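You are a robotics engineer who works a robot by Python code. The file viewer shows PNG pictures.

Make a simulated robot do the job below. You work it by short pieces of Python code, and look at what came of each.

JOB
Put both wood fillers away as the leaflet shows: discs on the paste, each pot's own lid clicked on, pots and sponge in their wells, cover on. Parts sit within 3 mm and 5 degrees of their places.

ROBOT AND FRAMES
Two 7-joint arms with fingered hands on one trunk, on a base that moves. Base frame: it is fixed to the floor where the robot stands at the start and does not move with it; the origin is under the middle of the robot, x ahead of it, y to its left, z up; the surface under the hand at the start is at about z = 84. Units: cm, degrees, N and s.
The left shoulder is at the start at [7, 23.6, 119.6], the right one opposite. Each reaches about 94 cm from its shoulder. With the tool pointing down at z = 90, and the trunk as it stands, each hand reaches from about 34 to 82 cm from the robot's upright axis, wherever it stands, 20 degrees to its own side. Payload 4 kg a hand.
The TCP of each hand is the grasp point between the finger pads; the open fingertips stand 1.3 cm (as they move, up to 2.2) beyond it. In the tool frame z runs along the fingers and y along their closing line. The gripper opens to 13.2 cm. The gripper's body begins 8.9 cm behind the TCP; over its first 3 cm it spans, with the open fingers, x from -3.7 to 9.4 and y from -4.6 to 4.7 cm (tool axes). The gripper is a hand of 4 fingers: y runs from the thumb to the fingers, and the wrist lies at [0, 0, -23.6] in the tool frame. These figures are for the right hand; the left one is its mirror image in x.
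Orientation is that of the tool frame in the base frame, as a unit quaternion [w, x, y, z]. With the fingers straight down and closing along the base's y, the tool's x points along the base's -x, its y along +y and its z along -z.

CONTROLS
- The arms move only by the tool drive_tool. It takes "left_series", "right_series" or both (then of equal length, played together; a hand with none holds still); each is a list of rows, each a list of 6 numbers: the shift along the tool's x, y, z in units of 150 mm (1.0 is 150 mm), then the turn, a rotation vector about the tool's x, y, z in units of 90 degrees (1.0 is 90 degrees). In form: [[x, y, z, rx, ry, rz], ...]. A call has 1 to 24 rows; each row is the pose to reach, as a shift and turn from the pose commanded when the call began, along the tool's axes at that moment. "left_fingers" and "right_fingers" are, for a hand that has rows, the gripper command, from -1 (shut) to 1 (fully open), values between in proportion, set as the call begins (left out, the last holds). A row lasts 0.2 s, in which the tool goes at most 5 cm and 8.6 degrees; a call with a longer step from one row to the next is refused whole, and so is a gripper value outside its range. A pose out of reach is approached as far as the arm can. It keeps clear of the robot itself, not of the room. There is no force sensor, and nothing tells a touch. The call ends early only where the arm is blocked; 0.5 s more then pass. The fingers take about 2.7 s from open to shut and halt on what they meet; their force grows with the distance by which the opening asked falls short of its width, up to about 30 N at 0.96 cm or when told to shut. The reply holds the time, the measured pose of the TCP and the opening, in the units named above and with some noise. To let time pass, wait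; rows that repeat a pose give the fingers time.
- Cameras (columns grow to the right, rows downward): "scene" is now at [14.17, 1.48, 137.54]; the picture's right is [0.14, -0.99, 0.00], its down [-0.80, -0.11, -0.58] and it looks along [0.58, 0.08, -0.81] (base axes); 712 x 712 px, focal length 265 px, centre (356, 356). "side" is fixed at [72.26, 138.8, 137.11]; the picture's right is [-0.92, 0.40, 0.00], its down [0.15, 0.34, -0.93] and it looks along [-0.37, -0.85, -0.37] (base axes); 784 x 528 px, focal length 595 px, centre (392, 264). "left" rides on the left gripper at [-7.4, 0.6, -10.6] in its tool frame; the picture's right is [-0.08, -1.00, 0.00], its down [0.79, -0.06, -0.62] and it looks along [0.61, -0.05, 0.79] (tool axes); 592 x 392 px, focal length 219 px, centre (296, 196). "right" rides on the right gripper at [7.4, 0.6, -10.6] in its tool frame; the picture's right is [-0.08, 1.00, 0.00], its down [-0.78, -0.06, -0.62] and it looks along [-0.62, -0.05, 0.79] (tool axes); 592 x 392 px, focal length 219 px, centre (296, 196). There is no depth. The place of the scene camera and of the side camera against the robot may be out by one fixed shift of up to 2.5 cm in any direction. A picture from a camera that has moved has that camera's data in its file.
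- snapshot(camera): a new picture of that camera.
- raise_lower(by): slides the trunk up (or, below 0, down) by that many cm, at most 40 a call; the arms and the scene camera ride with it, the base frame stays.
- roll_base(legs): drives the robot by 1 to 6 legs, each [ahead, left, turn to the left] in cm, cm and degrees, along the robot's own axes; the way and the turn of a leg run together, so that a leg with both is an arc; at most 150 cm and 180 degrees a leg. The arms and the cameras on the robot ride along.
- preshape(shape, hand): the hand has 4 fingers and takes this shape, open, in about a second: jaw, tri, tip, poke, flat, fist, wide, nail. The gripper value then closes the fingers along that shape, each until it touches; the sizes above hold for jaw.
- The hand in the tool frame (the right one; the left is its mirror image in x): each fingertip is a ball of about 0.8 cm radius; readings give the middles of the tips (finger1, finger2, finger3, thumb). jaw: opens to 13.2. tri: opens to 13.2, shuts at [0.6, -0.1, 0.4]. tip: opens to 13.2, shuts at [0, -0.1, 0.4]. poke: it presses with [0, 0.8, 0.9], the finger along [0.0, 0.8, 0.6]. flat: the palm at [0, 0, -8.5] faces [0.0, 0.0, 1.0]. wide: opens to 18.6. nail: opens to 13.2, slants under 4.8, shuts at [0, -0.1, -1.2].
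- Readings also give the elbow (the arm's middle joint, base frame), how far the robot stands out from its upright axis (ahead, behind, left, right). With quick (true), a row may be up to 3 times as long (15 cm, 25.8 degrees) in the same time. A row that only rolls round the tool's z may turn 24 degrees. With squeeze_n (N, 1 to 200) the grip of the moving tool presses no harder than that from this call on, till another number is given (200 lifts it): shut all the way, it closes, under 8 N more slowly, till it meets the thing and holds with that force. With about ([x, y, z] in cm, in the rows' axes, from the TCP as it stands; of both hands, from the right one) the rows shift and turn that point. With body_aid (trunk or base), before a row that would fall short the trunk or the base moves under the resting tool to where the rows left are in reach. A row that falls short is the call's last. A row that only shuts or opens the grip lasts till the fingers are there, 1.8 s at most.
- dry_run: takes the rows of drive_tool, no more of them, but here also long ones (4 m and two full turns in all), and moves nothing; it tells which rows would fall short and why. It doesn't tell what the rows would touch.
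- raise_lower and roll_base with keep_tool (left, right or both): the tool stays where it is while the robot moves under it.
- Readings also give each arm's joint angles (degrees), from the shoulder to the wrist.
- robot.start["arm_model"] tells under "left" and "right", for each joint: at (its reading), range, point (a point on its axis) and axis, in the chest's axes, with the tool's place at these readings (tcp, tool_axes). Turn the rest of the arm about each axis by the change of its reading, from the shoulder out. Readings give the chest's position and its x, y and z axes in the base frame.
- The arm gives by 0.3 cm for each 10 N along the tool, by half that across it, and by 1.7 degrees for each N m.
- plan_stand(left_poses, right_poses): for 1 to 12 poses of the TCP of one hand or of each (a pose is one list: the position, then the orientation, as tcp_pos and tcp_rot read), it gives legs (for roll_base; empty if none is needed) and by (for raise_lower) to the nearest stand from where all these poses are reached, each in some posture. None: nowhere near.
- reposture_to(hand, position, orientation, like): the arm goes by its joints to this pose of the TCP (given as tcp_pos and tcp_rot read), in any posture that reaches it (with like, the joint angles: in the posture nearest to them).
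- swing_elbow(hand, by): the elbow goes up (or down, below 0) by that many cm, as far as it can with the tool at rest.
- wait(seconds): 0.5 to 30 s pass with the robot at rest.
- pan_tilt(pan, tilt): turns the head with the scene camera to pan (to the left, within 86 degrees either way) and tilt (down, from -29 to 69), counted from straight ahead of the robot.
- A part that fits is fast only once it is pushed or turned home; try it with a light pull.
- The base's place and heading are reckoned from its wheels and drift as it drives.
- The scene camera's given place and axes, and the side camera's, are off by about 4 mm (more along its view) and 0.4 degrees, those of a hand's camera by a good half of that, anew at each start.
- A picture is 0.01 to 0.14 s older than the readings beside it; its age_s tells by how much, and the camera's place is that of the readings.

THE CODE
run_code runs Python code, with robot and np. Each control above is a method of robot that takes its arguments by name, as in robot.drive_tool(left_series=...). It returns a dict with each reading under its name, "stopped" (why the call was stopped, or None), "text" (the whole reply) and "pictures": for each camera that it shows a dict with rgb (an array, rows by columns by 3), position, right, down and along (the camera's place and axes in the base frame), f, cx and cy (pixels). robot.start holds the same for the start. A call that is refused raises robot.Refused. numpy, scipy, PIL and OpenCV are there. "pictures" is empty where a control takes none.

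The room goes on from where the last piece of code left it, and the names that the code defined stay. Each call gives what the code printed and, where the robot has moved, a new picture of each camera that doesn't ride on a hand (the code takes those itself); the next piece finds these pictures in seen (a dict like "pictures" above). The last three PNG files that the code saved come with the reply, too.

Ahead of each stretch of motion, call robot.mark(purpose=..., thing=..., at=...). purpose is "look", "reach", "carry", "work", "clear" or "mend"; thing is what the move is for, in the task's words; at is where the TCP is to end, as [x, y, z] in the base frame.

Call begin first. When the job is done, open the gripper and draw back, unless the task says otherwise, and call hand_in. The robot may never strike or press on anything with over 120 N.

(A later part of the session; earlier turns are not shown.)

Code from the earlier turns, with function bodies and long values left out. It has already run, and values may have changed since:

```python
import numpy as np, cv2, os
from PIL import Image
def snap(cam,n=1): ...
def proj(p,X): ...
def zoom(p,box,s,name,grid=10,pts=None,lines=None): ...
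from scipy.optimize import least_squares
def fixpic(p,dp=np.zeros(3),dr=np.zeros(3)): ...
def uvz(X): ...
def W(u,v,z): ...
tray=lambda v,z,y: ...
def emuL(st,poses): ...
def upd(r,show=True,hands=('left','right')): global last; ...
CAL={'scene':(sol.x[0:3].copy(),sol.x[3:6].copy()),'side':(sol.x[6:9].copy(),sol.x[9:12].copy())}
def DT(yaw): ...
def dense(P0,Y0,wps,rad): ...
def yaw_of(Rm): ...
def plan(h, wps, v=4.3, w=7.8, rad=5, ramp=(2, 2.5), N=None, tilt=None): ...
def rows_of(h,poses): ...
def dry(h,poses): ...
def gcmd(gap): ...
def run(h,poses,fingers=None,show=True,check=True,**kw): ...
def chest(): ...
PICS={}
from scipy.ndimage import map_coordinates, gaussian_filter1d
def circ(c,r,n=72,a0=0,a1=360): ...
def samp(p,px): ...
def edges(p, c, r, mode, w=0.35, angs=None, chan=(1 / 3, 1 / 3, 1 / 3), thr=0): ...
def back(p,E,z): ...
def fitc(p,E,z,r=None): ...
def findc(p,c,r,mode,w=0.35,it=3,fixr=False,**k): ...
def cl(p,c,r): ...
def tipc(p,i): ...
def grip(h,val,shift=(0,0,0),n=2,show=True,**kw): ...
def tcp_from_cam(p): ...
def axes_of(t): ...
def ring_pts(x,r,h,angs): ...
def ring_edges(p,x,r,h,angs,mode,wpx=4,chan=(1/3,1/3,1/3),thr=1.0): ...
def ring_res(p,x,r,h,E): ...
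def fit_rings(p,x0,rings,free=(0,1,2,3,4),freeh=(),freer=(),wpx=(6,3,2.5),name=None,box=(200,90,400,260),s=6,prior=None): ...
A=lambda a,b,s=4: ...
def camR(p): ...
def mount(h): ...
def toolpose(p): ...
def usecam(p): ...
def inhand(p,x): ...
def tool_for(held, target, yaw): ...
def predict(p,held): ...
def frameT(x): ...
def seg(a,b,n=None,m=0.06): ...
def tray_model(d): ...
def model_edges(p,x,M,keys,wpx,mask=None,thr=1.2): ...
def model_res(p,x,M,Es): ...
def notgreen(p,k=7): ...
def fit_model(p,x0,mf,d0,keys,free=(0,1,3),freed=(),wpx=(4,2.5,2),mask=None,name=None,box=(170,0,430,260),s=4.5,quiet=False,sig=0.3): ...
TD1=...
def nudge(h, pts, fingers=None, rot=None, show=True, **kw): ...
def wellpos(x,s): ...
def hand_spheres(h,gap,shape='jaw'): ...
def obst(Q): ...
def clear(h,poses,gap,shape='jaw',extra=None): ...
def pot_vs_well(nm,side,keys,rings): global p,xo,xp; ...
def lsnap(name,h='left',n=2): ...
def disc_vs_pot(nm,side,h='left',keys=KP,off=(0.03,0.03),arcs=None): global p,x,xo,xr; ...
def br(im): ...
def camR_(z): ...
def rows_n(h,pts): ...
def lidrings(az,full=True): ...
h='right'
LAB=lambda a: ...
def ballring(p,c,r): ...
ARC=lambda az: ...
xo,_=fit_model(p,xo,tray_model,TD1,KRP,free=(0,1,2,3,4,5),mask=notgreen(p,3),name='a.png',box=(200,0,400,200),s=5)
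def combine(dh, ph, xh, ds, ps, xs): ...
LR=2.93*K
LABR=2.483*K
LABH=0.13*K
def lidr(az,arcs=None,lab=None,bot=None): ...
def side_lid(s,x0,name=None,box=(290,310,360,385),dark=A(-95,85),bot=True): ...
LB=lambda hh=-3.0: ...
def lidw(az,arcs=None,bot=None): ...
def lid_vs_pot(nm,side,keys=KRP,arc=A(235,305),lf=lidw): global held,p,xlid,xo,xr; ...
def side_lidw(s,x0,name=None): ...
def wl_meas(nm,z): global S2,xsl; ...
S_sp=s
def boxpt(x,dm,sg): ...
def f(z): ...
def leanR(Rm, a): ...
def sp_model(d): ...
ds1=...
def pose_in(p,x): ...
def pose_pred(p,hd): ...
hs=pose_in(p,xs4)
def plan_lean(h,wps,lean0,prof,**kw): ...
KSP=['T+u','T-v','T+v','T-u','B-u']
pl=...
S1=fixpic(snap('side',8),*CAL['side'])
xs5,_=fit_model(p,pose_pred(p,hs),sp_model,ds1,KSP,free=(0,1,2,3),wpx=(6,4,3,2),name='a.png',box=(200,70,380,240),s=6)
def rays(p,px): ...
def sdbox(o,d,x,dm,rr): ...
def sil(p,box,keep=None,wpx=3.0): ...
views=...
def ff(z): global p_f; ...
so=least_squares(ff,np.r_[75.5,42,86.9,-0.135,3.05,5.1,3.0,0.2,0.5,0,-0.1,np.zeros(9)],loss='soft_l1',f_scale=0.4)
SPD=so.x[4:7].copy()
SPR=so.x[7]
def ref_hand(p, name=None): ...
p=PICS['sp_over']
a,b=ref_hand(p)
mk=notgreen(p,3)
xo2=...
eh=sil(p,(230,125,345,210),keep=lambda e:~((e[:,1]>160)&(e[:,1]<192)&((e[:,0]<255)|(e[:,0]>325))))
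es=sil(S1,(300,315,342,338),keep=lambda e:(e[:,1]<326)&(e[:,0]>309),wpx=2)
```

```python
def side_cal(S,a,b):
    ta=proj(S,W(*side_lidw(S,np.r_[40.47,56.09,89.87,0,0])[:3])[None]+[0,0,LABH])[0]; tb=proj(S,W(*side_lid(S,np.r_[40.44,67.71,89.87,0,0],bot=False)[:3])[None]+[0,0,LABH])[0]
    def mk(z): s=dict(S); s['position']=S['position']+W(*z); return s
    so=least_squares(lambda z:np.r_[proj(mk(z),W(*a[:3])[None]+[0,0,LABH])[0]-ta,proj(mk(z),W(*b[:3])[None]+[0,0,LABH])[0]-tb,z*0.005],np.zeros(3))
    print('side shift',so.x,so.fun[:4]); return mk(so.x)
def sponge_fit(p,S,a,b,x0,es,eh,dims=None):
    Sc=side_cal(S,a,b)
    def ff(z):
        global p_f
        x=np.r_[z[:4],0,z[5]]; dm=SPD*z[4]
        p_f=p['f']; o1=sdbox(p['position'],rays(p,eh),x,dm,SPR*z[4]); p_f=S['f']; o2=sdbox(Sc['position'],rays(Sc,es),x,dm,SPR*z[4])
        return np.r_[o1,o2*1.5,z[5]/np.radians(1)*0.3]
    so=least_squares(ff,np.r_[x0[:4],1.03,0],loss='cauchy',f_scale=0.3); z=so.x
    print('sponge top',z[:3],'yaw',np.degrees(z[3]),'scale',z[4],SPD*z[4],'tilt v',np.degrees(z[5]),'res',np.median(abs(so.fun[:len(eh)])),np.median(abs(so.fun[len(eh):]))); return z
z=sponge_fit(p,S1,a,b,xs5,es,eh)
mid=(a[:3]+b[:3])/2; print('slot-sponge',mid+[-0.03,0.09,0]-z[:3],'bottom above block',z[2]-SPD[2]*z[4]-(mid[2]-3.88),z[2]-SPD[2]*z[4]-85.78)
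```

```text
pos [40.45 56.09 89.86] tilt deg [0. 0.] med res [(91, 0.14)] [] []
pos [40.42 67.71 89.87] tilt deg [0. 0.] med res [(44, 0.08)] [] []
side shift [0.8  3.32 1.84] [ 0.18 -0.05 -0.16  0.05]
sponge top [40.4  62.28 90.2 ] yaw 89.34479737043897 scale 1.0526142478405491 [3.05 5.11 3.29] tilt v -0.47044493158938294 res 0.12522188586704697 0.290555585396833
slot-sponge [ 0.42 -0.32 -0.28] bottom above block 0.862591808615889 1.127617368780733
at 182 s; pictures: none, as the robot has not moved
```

```python
r=nudge(h,[(0.37,-0.26,-0.35),(0.37,-0.26,-0.85),(0.37,-0.26,-0.85)],rot=np.array([0,0,np.radians(0.35)]))
zprev=z.copy(); xsf=np.r_[z[:4],0,z[5]]; hs2=pose_in(PICS['sp_over'],xsf); SC=z[4]
def sp_meas(nm):
    global p,a,b,xsn,xo2
    p=lsnap(nm,h); a,b=ref_hand(p)
    eh=sil(p,(230,125,345,210),keep=lambda e:~((e[:,1]>160)&(e[:,1]<192)&((e[:,0]<255)|(e[:,0]>325))))
    x0=pose_pred(p,hs2)
    def ff(z):
        global p_f; p_f=p['f']
        return np.r_[sdbox(p['position'],rays(p,eh),np.r_[z,x0[4:]],SPD*SC,SPR*SC),(z[:3]-x0[:3])/0.05]
    so=least_squares(ff,x0[:4],loss='cauchy',f_scale=0.3); xsn=np.r_[so.x,x0[4:]]
    mid=(a[:3]+b[:3])/2
    print('moved in hand',xsn[:3]-x0[:3],'res',np.median(abs(so.fun)),'yaw',np.degrees(xsn[3:]))
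    print('slot-sponge',(mid+[-0.03,0.12,0]-xsn[:3])[:2],'bottom above block',xsn[2]-SPD[2]*SC-(mid[2]-4.2))
    pp=dict(p); pp['rgb']=np.clip(p['rgb']*1.8,0,255).astype(np.uint8); zoom(pp,(210,100,380,240),7,'a.png')
sp_meas('sp_in0')
```

```text
t 182.9 stopped None base [16.6, 19.07, 42.3] chest z 142.47
  right uvz [40.79 61.84 88.95] yaw 90.5 tilt [0.17 7.96] gap 4.52 q [  83.    0. -125.   84.  -49.   -9.   44.] 
     tips [[2.28, 8.64, 0.0], [-0.03, 3.08, 0.59], [-2.3, 8.22, 0.09], [-0.01, -3.22, 0.34]]
pos [40.73 55.88 90.04] tilt deg [0. 0.] med res [(61, 0.06)] [] []
pos [40.74 67.84 89.97] tilt deg [0. 0.] med res [(91, 0.22), (91, 0.22)] [] []
moved in hand [-0.1   0.01  0.  ] res 0.35130007511355377 yaw [91.16 -0.23 -0.7 ]
slot-sponge [0.16 0.05] bottom above block 0.2726401494808073
at 183 s; pictures: scene, side, a.png
```

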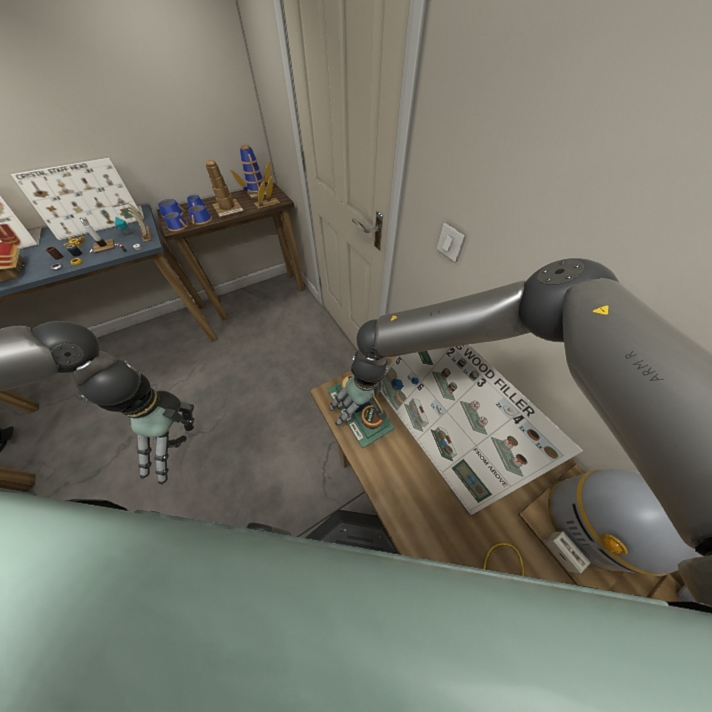

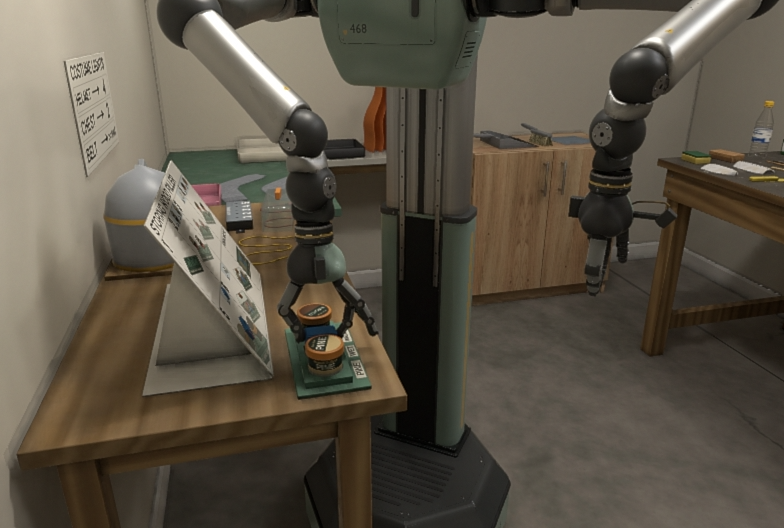

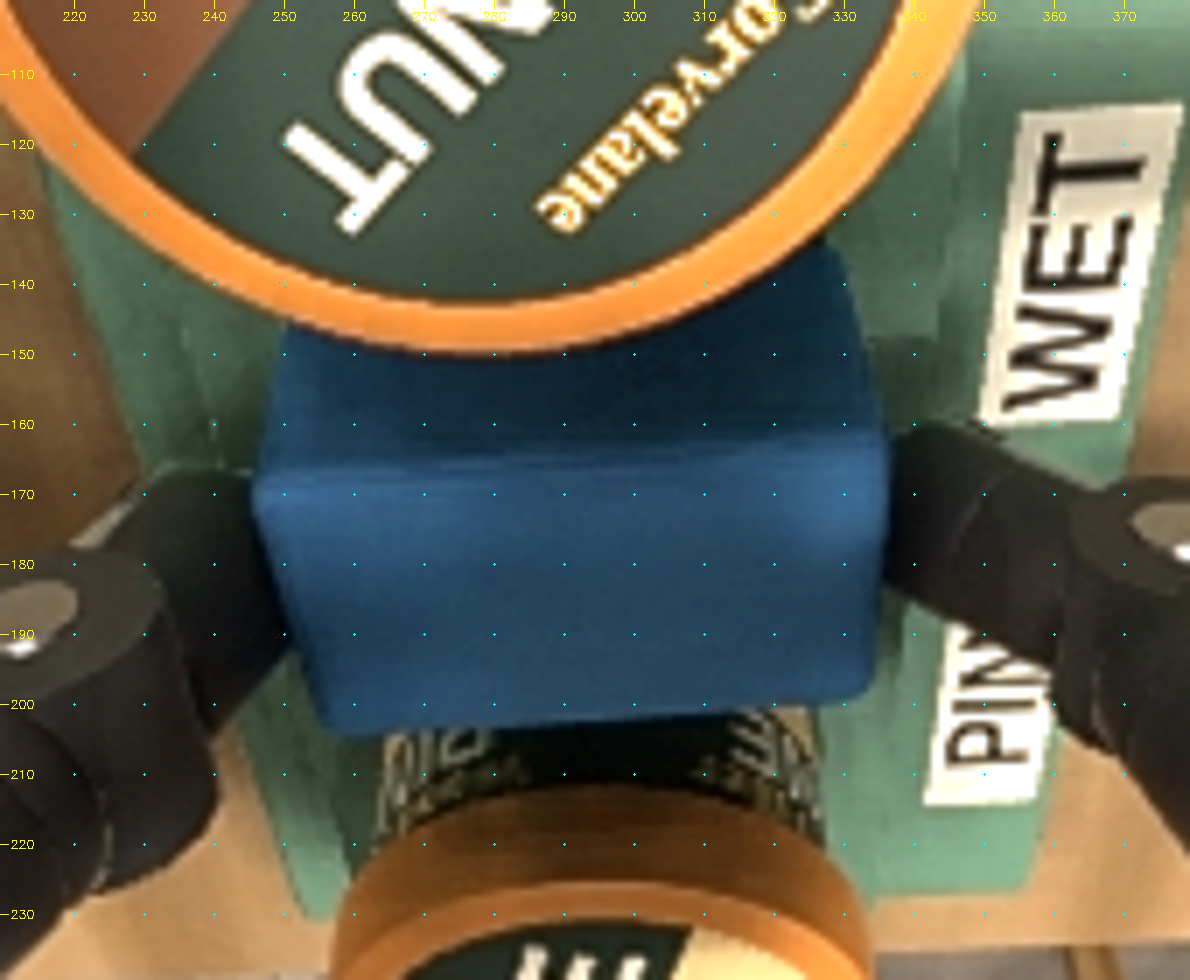

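```python
def sp_full(p,x0,name=None):
    im=p['rgb']
    eh=sil(p,(230,125,345,210),keep=lambda e:~((e[:,1]>182)&(e[:,1]<196)&((e[:,0]<255)|(e[:,0]>325))))
    # drop points that border the walnut lid
    o=samp(p,eh+[0,-3]); eh=eh[~(o[:,0]>o[:,2]+35)]
    def ff(z):
        global p_f; p_f=p['f']
        return np.r_[sdbox(p['position'],rays(p,eh),z,SPD*SC,SPR*SC),(z[:3]-x0[:3])/0.3,(z[4:]-x0[4:])/np.radians(5)]
    so=least_squares(ff,x0,loss='cauchy',f_scale=0.3); z=so.x
    o,Rm=frameT(z); bot=uvz(o-Rm[:,2]*SPD[2]*SC)
    print('top',z[:3],'bottom',bot,'yaw,tilt',np.degrees(z[3:]),'res',np.median(abs(so.fun)),'in hand',pose_in(p,z)[0])
    if name: zoom(p,(230,120,350,215),9,name,pts=eh)
    return z,bot
for nm in ('sp_lift','sp_over','sp_in0'): zz,bot=sp_full(PICS[nm],pose_pred(PICS[nm],hs2),'b.png')
print((a[:3]+b[:3])/2, uvz(toolpose(p)[0]), uvz(toolpose(PICS['sp_over'])[0]))
sc=snap('scene',6); zoom(sc,(325,365,405,445),12,'a.png')
S2=fixpic(snap('side',8),*CAL['side']); zoom(S2,(285,300,365,380),12,'c.png')
```

```text
top [75.58 41.7  89.43] bottom [75.6  41.74 86.14] yaw,tilt [-7.66 -0.32 -0.76] res 0.10622525280225763 in hand [-0.19 -0.12 -0.37]
top [40.4  62.3  90.19] bottom [40.39 62.31 86.9 ] yaw,tilt [89.51  0.17 -0.16] res 0.12289098781279147 in hand [-0.23 -0.11 -0.38]
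top [40.51 61.96 89.35] bottom [40.58 61.99 86.05] yaw,tilt [90.03 -1.31 -0.52] res 0.1528128380417876 in hand [-0.24  0.02 -0.37]
[40.73 61.86 90.  ] [40.53 61.77 88.95] [40.29 62.13 89.78]
at 183 s; pictures: b.png, a.png, c.png
```

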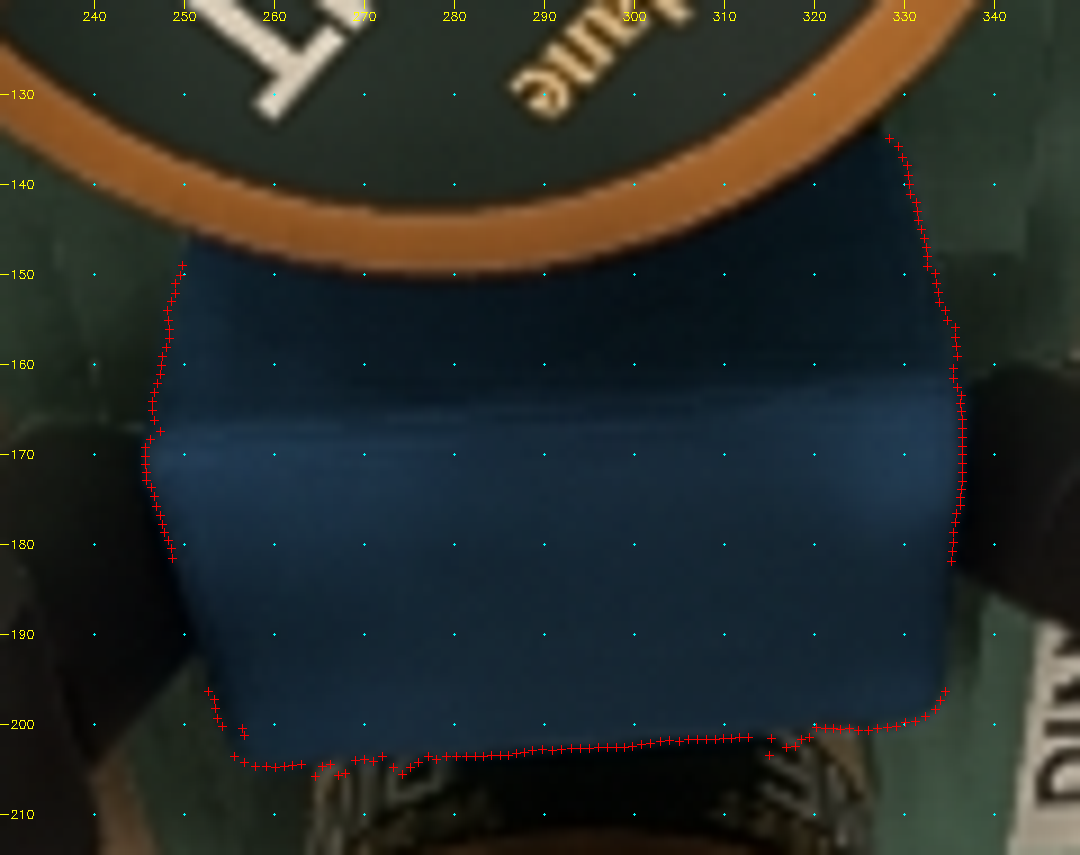

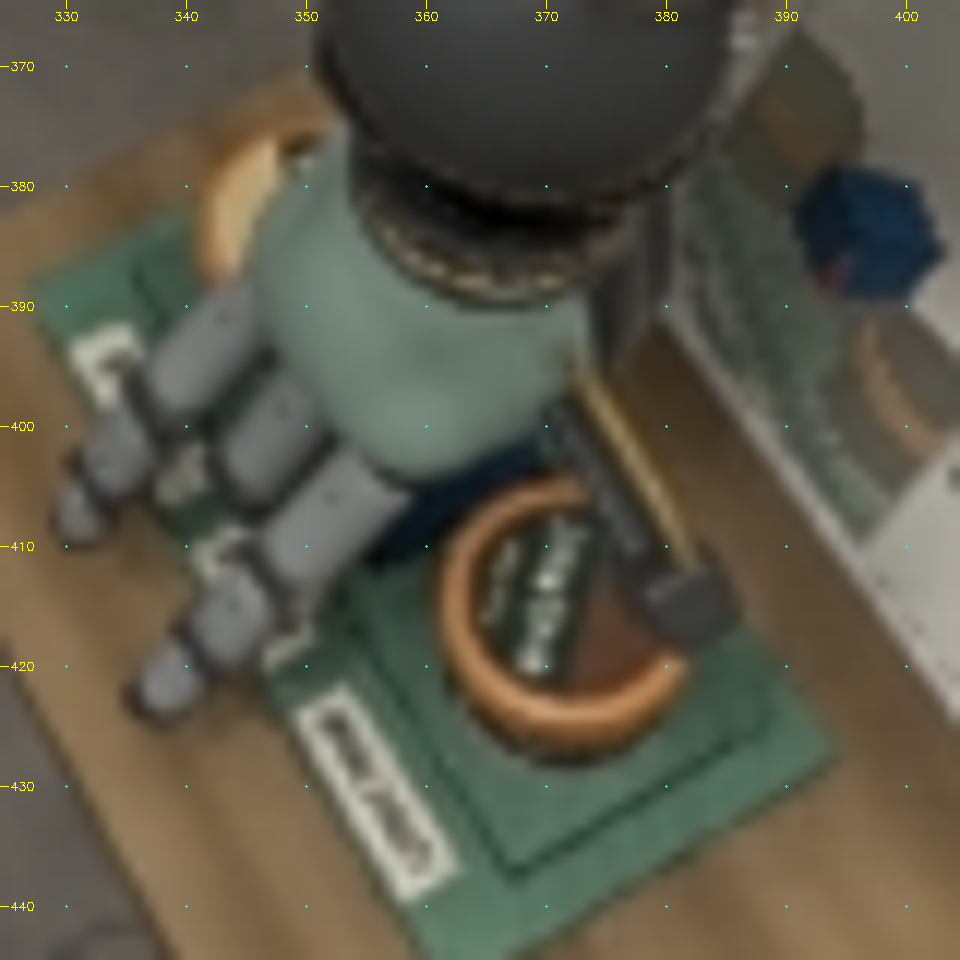

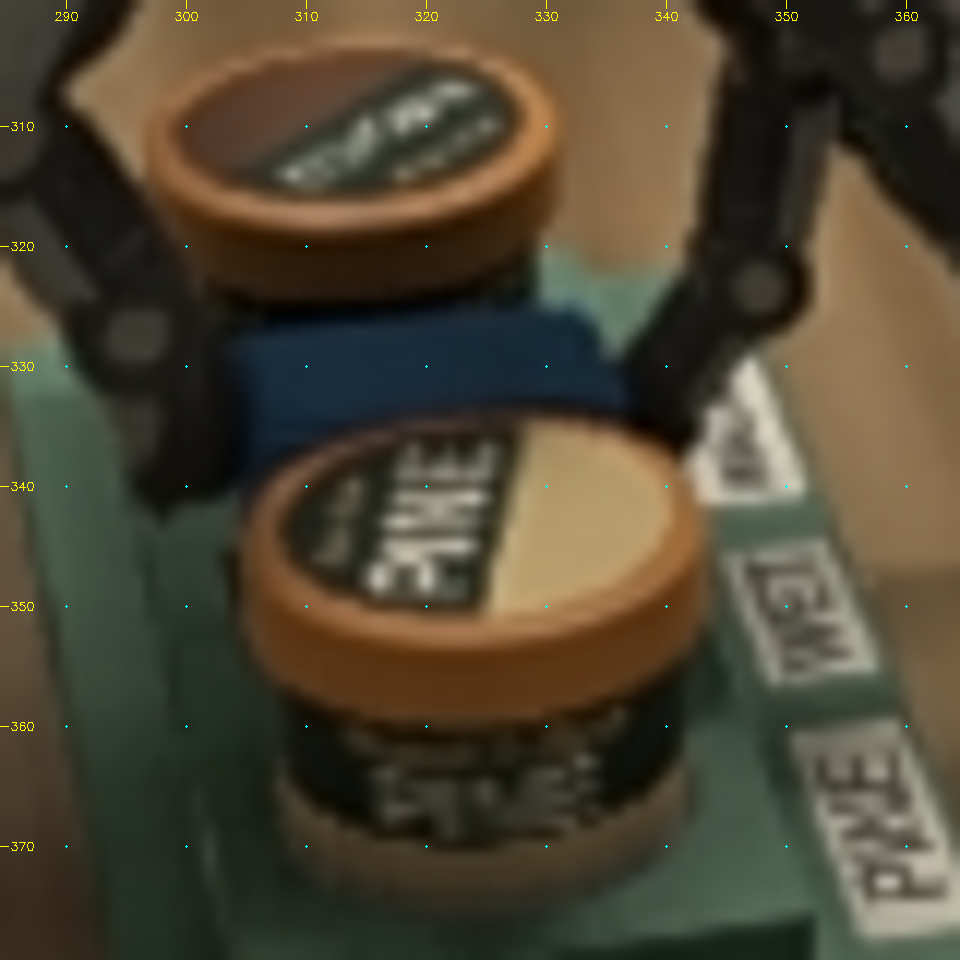

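```python
hs2=pose_in(p,zz)
r=nudge(h,[(0.15,0,-0.03),(0.17,0,-0.15),(0.17,0,-0.4),(0.17,0,-0.7),(0.17,0,-0.7)],rot=W(np.radians(-0.3),np.radians(1.1),np.radians(-0.2)))
def sp_meas(nm):
    global p,a,b,zz,bot
    p=lsnap(nm,h); a,b=ref_hand(p); zz,bot=sp_full(p,pose_pred(p,hs2),'b.png'); mid=(a[:3]+b[:3])/2
    print('slot-bottom',(mid+[-0.03,0.12,-4.2]-bot),'slot-top',(mid+[-0.03,0.12,-4.2]-zz[:3]),'tcp',uvz(toolpose(p)[0]))
sp_meas('sp_in1')
```

```text
t 184.1 stopped None base [16.6, 19.07, 42.3] chest z 142.48
  right uvz [41.08 61.86 88.46] yaw 90.5 tilt [-0.68  7.49] gap 4.53 q [  83.    1. -125.   82.  -48.   -8.   43.] 
     tips [[2.28, 8.64, 0.0], [0.03, 3.16, 0.58], [-2.3, 8.22, 0.09], [0.01, -3.15, 0.25]]
pos [40.68 55.99 90.  ] tilt deg [0. 0.] med res [(61, 0.07)] [] []
pos [40.69 67.92 89.98] tilt deg [0. 0.] med res [(91, 0.17), (89, 0.26)] [] []
top [40.65 62.   88.96] bottom [40.86 62.01 85.68] yaw,tilt [89.8  -3.64 -0.22] res 0.15534020876653074 in hand [-0.24  0.15 -0.5 ]
slot-bottom [-0.21  0.06  0.12] slot-top [ 0.    0.08 -3.17] tcp [40.8  61.82 88.44]
at 184 s; pictures: scene, side, b.png
```

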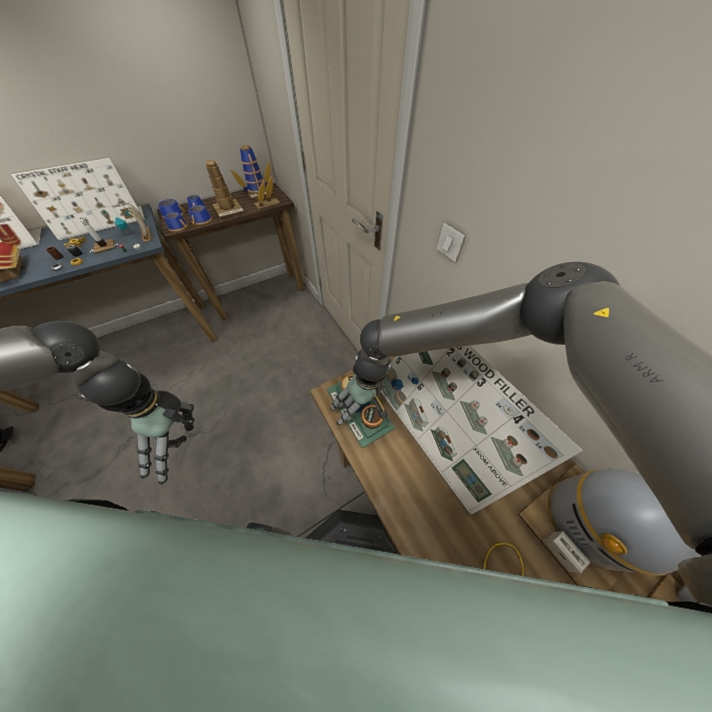

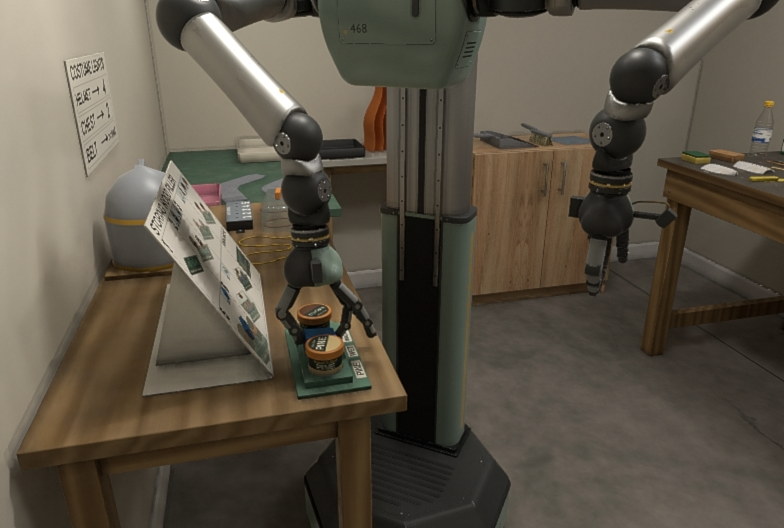

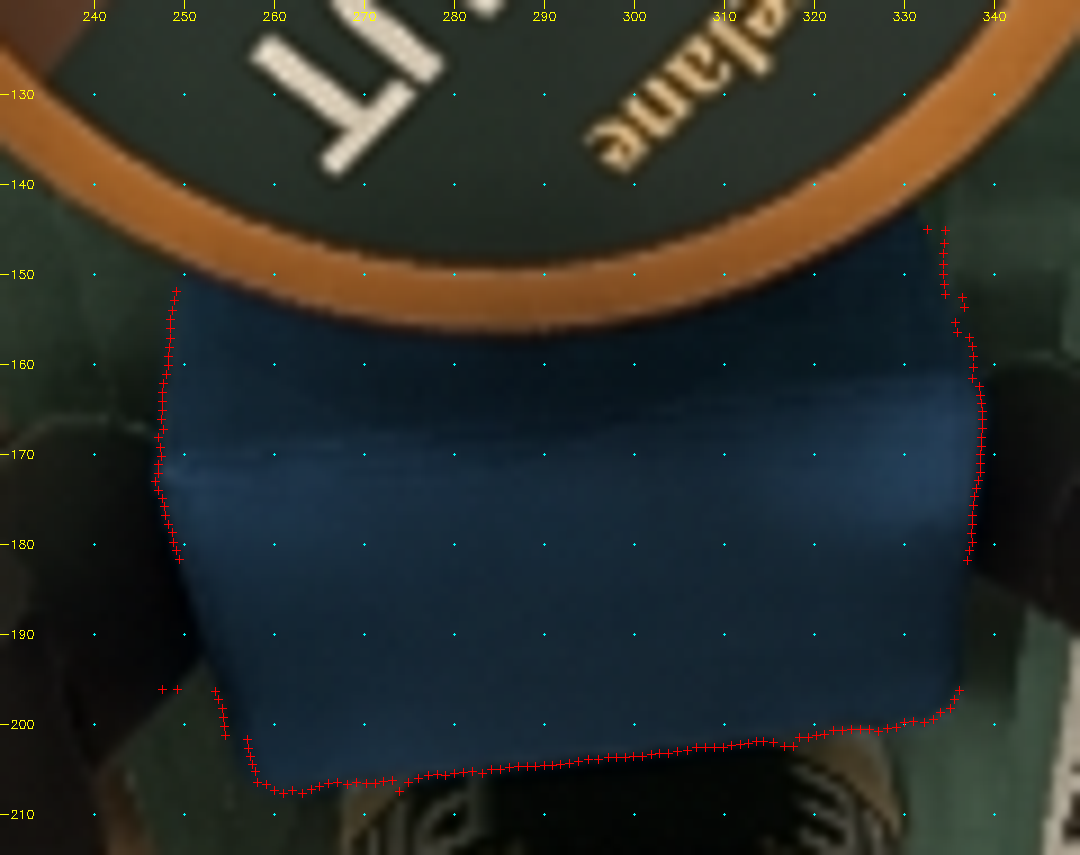

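```python
def bright(p,g=2.5): q=dict(p); q['rgb']=np.clip(p['rgb']*g,0,255).astype(np.uint8); return q
def onplane(p,px,z):
    d=uvz(rays(p,np.array([px],float))[0]); o=uvz(p['position']); return o+d*(z-o[2])/d[2]
zoom(bright(PICS['sp_over'],3),(225,105,345,175),10,'a.png')
zoom(bright(PICS['sp_in0'],3),(230,115,350,185),10,'b.png')
zoom(bright(PICS['sp_in1'],3),(230,115,350,185),10,'c.png')
for nm in ('sp_over','sp_in0','sp_in1'): print(uvz(PICS[nm]['position']))
```

```text
[39.49 53.49 99.52]
[39.76 53.08 98.65]
[40.21 53.18 98.2 ]
at 184 s; pictures: a.png, b.png, c.png
```

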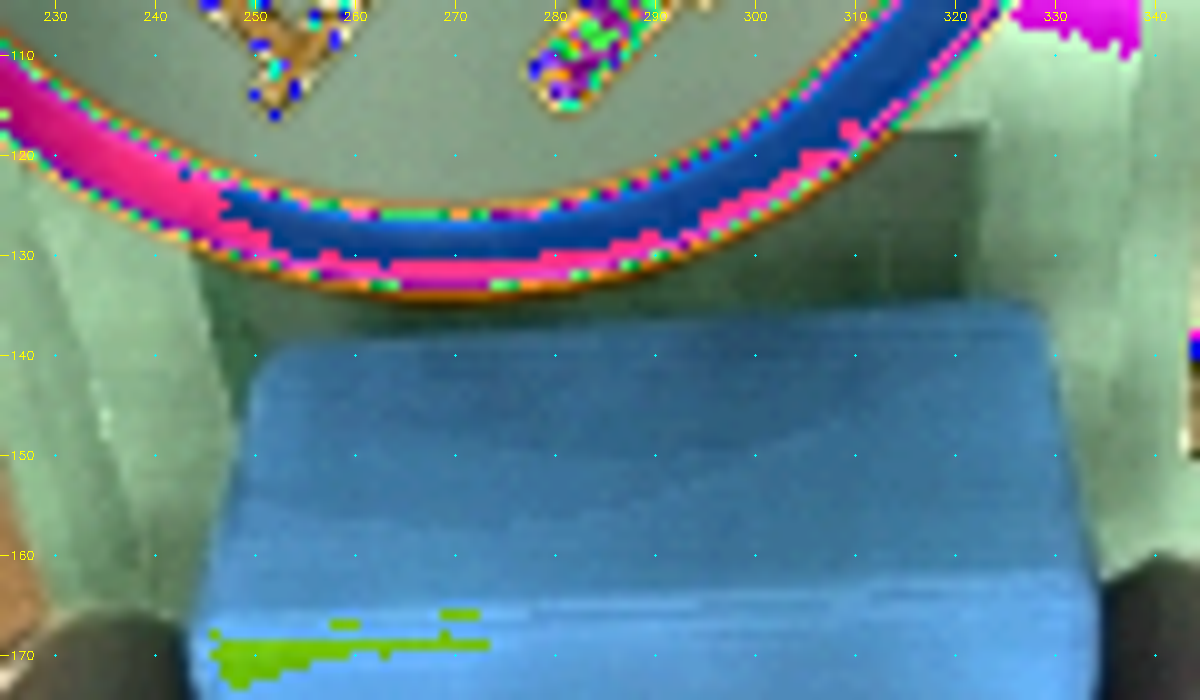

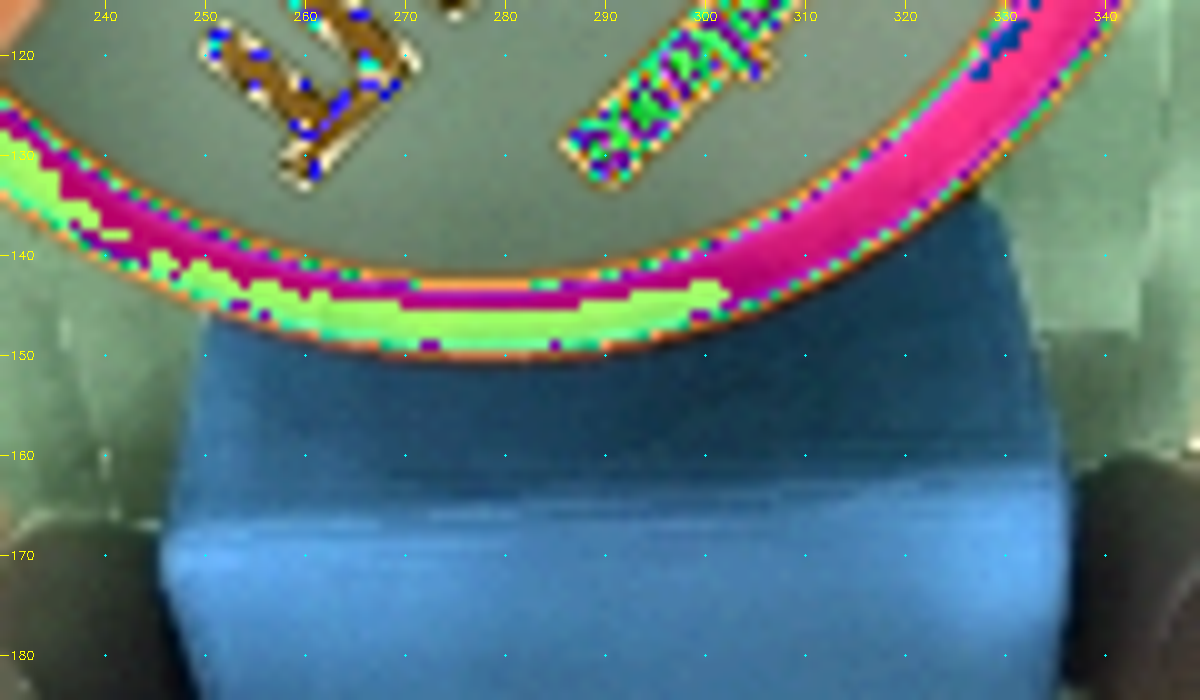

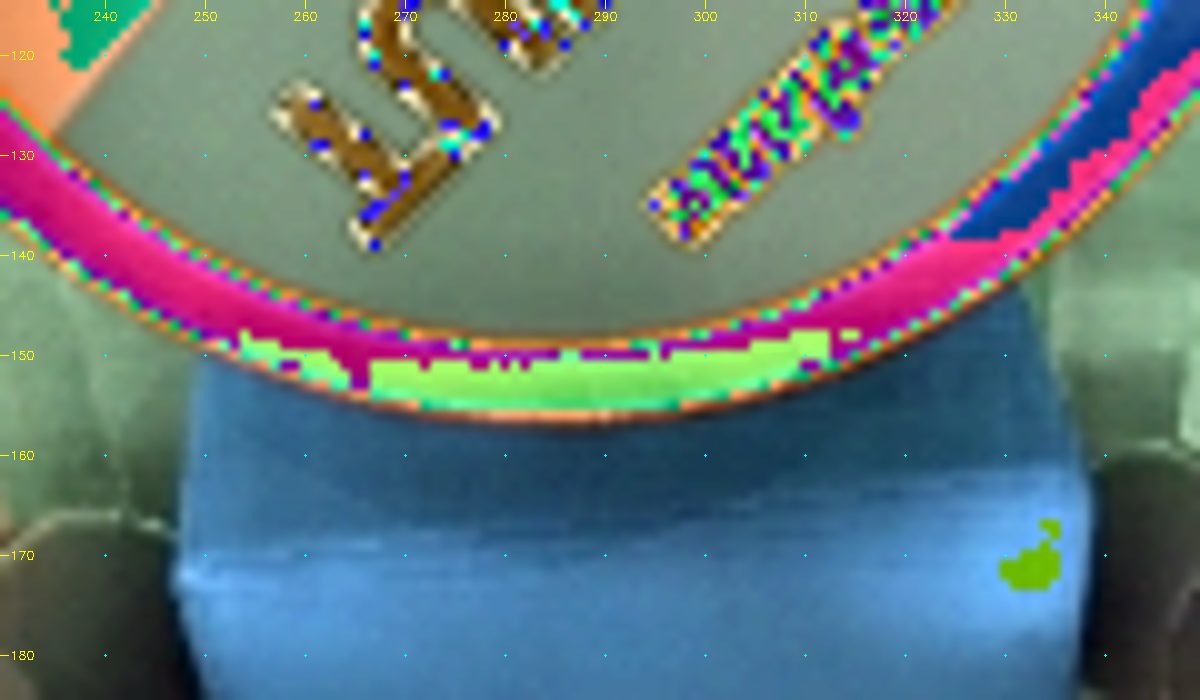

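```python
robot.mark(purpose='mend',thing='sponge',at=list(W(40.75,61.7,87.6)))
def bright(p,g=2.5): q=dict(p); q['rgb']=np.clip(p['rgb'].astype(float)*g,0,255).astype(np.uint8); return q
P0=PICS['sp_over']
print('slot in sp_over',onplane(P0,(322.7,117.5),86.05),onplane(P0,(243.7,130),86.05),onplane(P0,(248,146),86.05))
hs2=pose_in(p,zz)
r=nudge(h,[(0,-0.03,0.25),(-0.03,-0.13,0.4),(-0.03,-0.13,0.4)],rot=W(0,np.radians(1.5),np.radians(-0.5)))
def sp_meas(nm):
    global p,a,b,zz,bot,hs2
    p=lsnap(nm,h); a,b=ref_hand(p); zz,bot=sp_full(p,pose_pred(p,hs2),'b.png'); mid=(a[:3]+b[:3])/2; sl=mid+[-0.05,-0.05,-3.88]; hs2=pose_in(p,zz)
    print('slot-bottom',(sl-bot),'slot-top',(sl-zz[:3]),'tcp',uvz(toolpose(p)[0]))
    o,Rm=frameT(np.r_[sl,np.radians(-0.3),0,0]); sq=np.array([(-1,-1,0),(1,-1,0),(1,1,0),(-1,1,0),(-1,-1,0)])
    o2,R2=frameT(zz); dm=SPD*SC
    zoom(bright(p),(230,115,350,215),9,'a.png',lines=[proj(p,o+(sq*[2.66,1.66,0])@Rm.T),proj(p,o2+(sq*dm/2-[0,0,dm[2]])@R2.T)])
sp_meas('sp_in2')
```

```text
slot in sp_over [38.15 60.21 86.05] [43.44 60.67 86.05] [43.44 61.92 86.05]
t 185.0 stopped None base [16.6, 19.07, 42.3] chest z 142.47
  right uvz [41.03 61.78 88.72] yaw 90.1 tilt [-2.73  7.33] gap 4.54 q [  83.    2. -124.   83.  -48.   -6.   42.] 
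     tips [[2.28, 8.64, 0.0], [0.02, 3.09, 0.54], [-2.3, 8.22, 0.09], [-0.04, -3.15, 0.3]]
pos [40.84 56.03 90.03] tilt deg [0. 0.] med res [(61, 0.05)] [] []
pos [40.84 67.96 90.02] tilt deg [0. 0.] med res [(91, 0.19), (90, 0.23)] [] []
top [40.81 61.95 89.2 ] bottom [40.86 61.96 85.9 ] yaw,tilt [89.35 -0.93 -0.19] res 0.15888415678919052 in hand [-0.24  0.12 -0.45]
slot-bottom [-0.07 -0.01  0.24] slot-top [-0.02 -0.   -3.05] tcp [40.91 61.76 88.72]
at 185 s; pictures: scene, side, b.png, a.png
```

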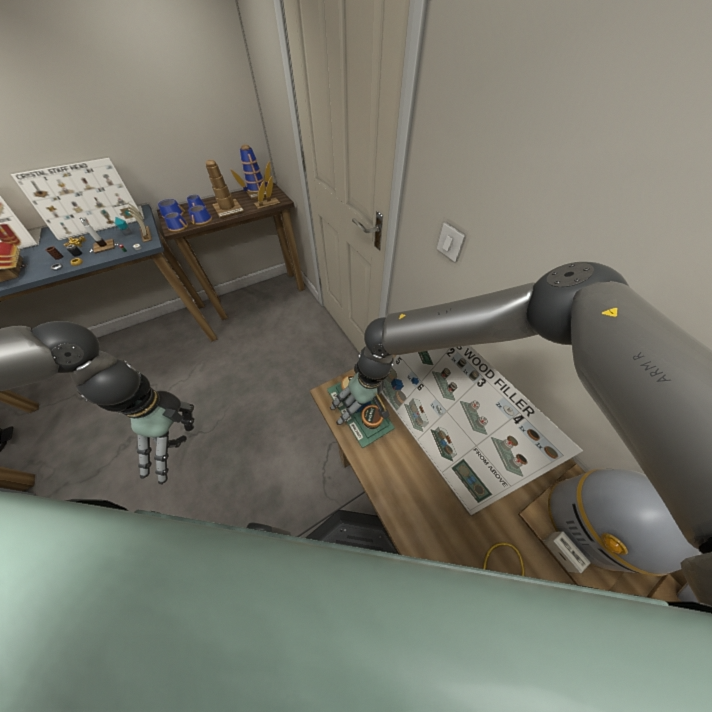

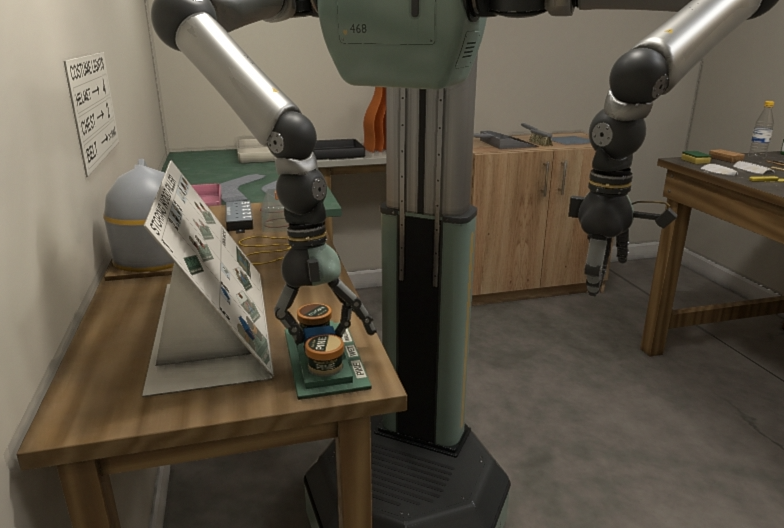

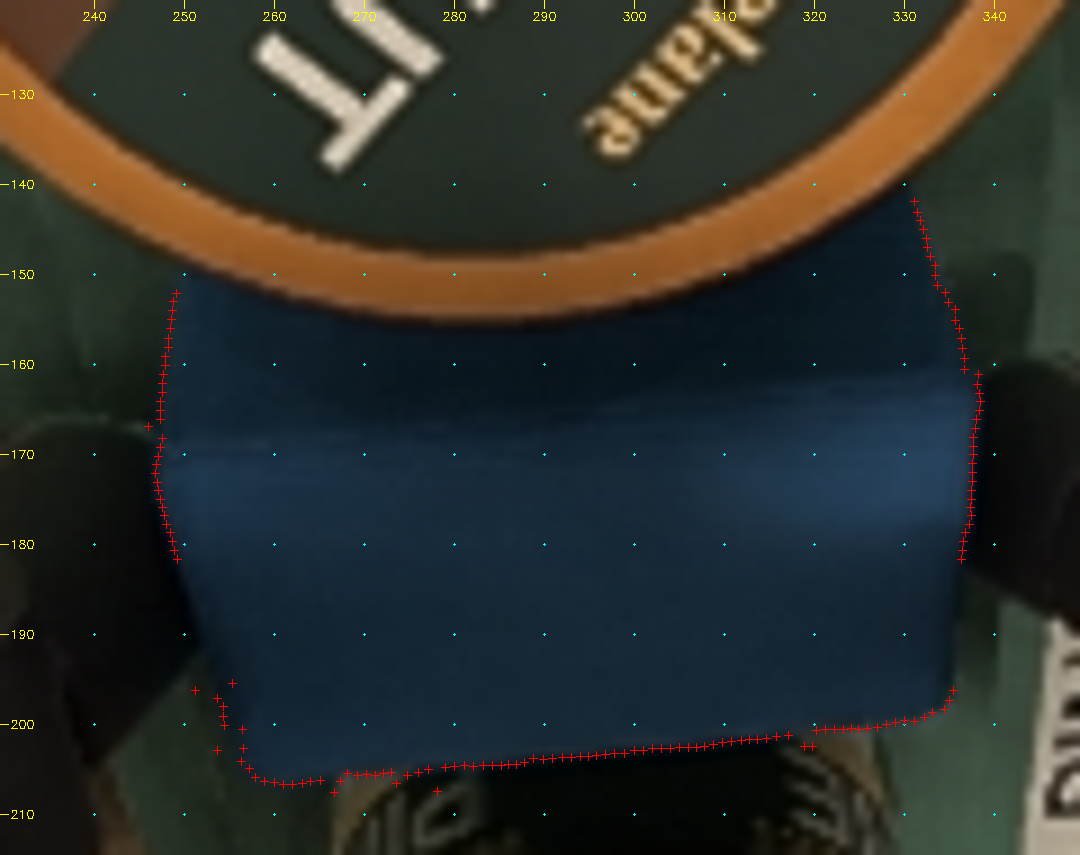

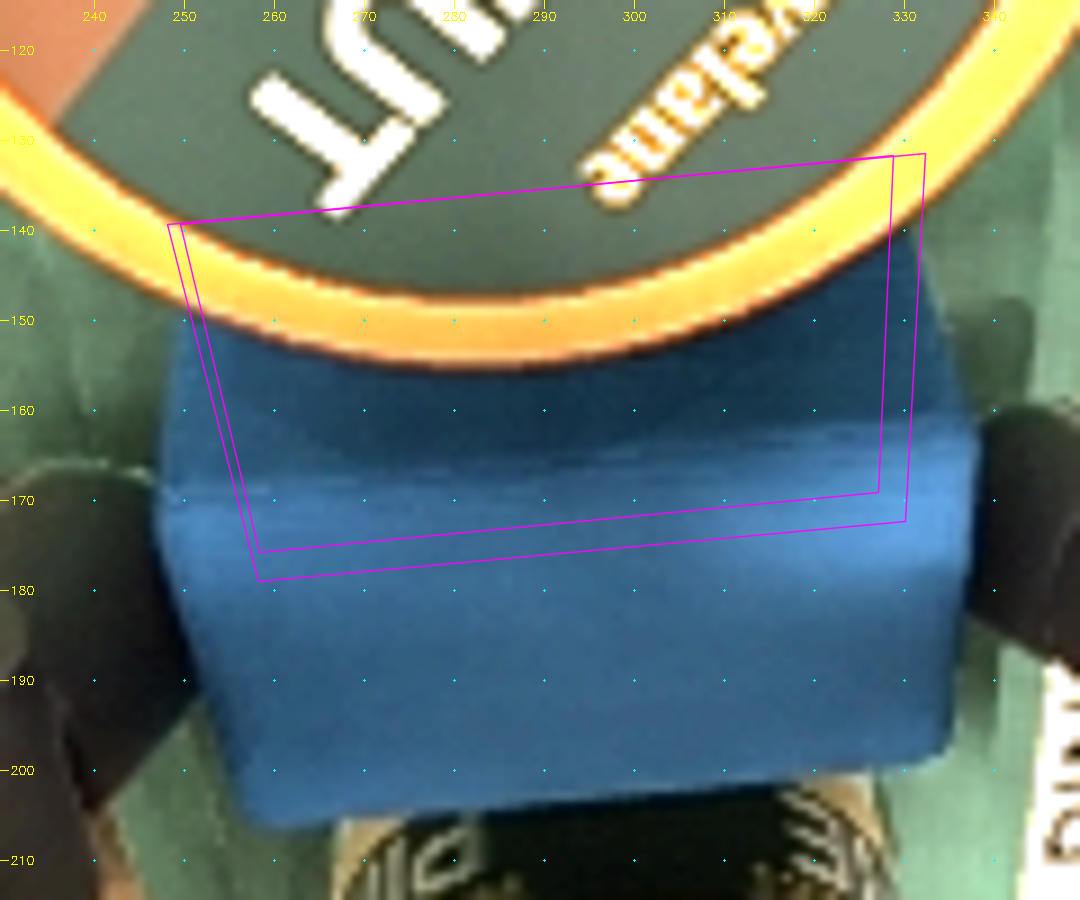

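```python
robot.mark(purpose='carry',thing='sponge',at=list(W(40.85,61.75,87.7)))
r=nudge(h,[(-0.04,-0.02,-0.2),(-0.04,-0.02,-0.45),(-0.04,-0.02,-0.65),(-0.04,-0.02,-0.65)])
sp_meas('sp_in3')
```

```text
t 186.1 stopped None base [16.6, 19.07, 42.3] chest z 142.47
  right uvz [40.98 61.79 88.08] yaw 90.1 tilt [-2.75  7.49] gap 4.24 q [  82.    2. -124.   82.  -47.   -7.   42.] 
     tips [[2.28, 8.64, 0.0], [0.01, 2.83, 0.61], [-2.3, 8.22, 0.09], [0.02, -3.22, 0.41]]
pos [40.85 55.99 89.96] tilt deg [0. 0.] med res [(61, 0.05)] [] []
pos [40.86 67.92 89.94] tilt deg [0. 0.] med res [(91, 0.19), (88, 0.23)] [] []
top [40.97 62.39 88.5 ] bottom [40.96 61.14 85.46] yaw,tilt [90.38  0.23 23.51] res 0.13327980910219742 in hand [-0.7  -0.01 -0.38]
slot-bottom [-0.15  0.76  0.61] slot-top [-0.16 -0.49 -2.44] tcp [40.93 61.75 88.04]
at 186 s; pictures: scene, side, b.png, a.png
```

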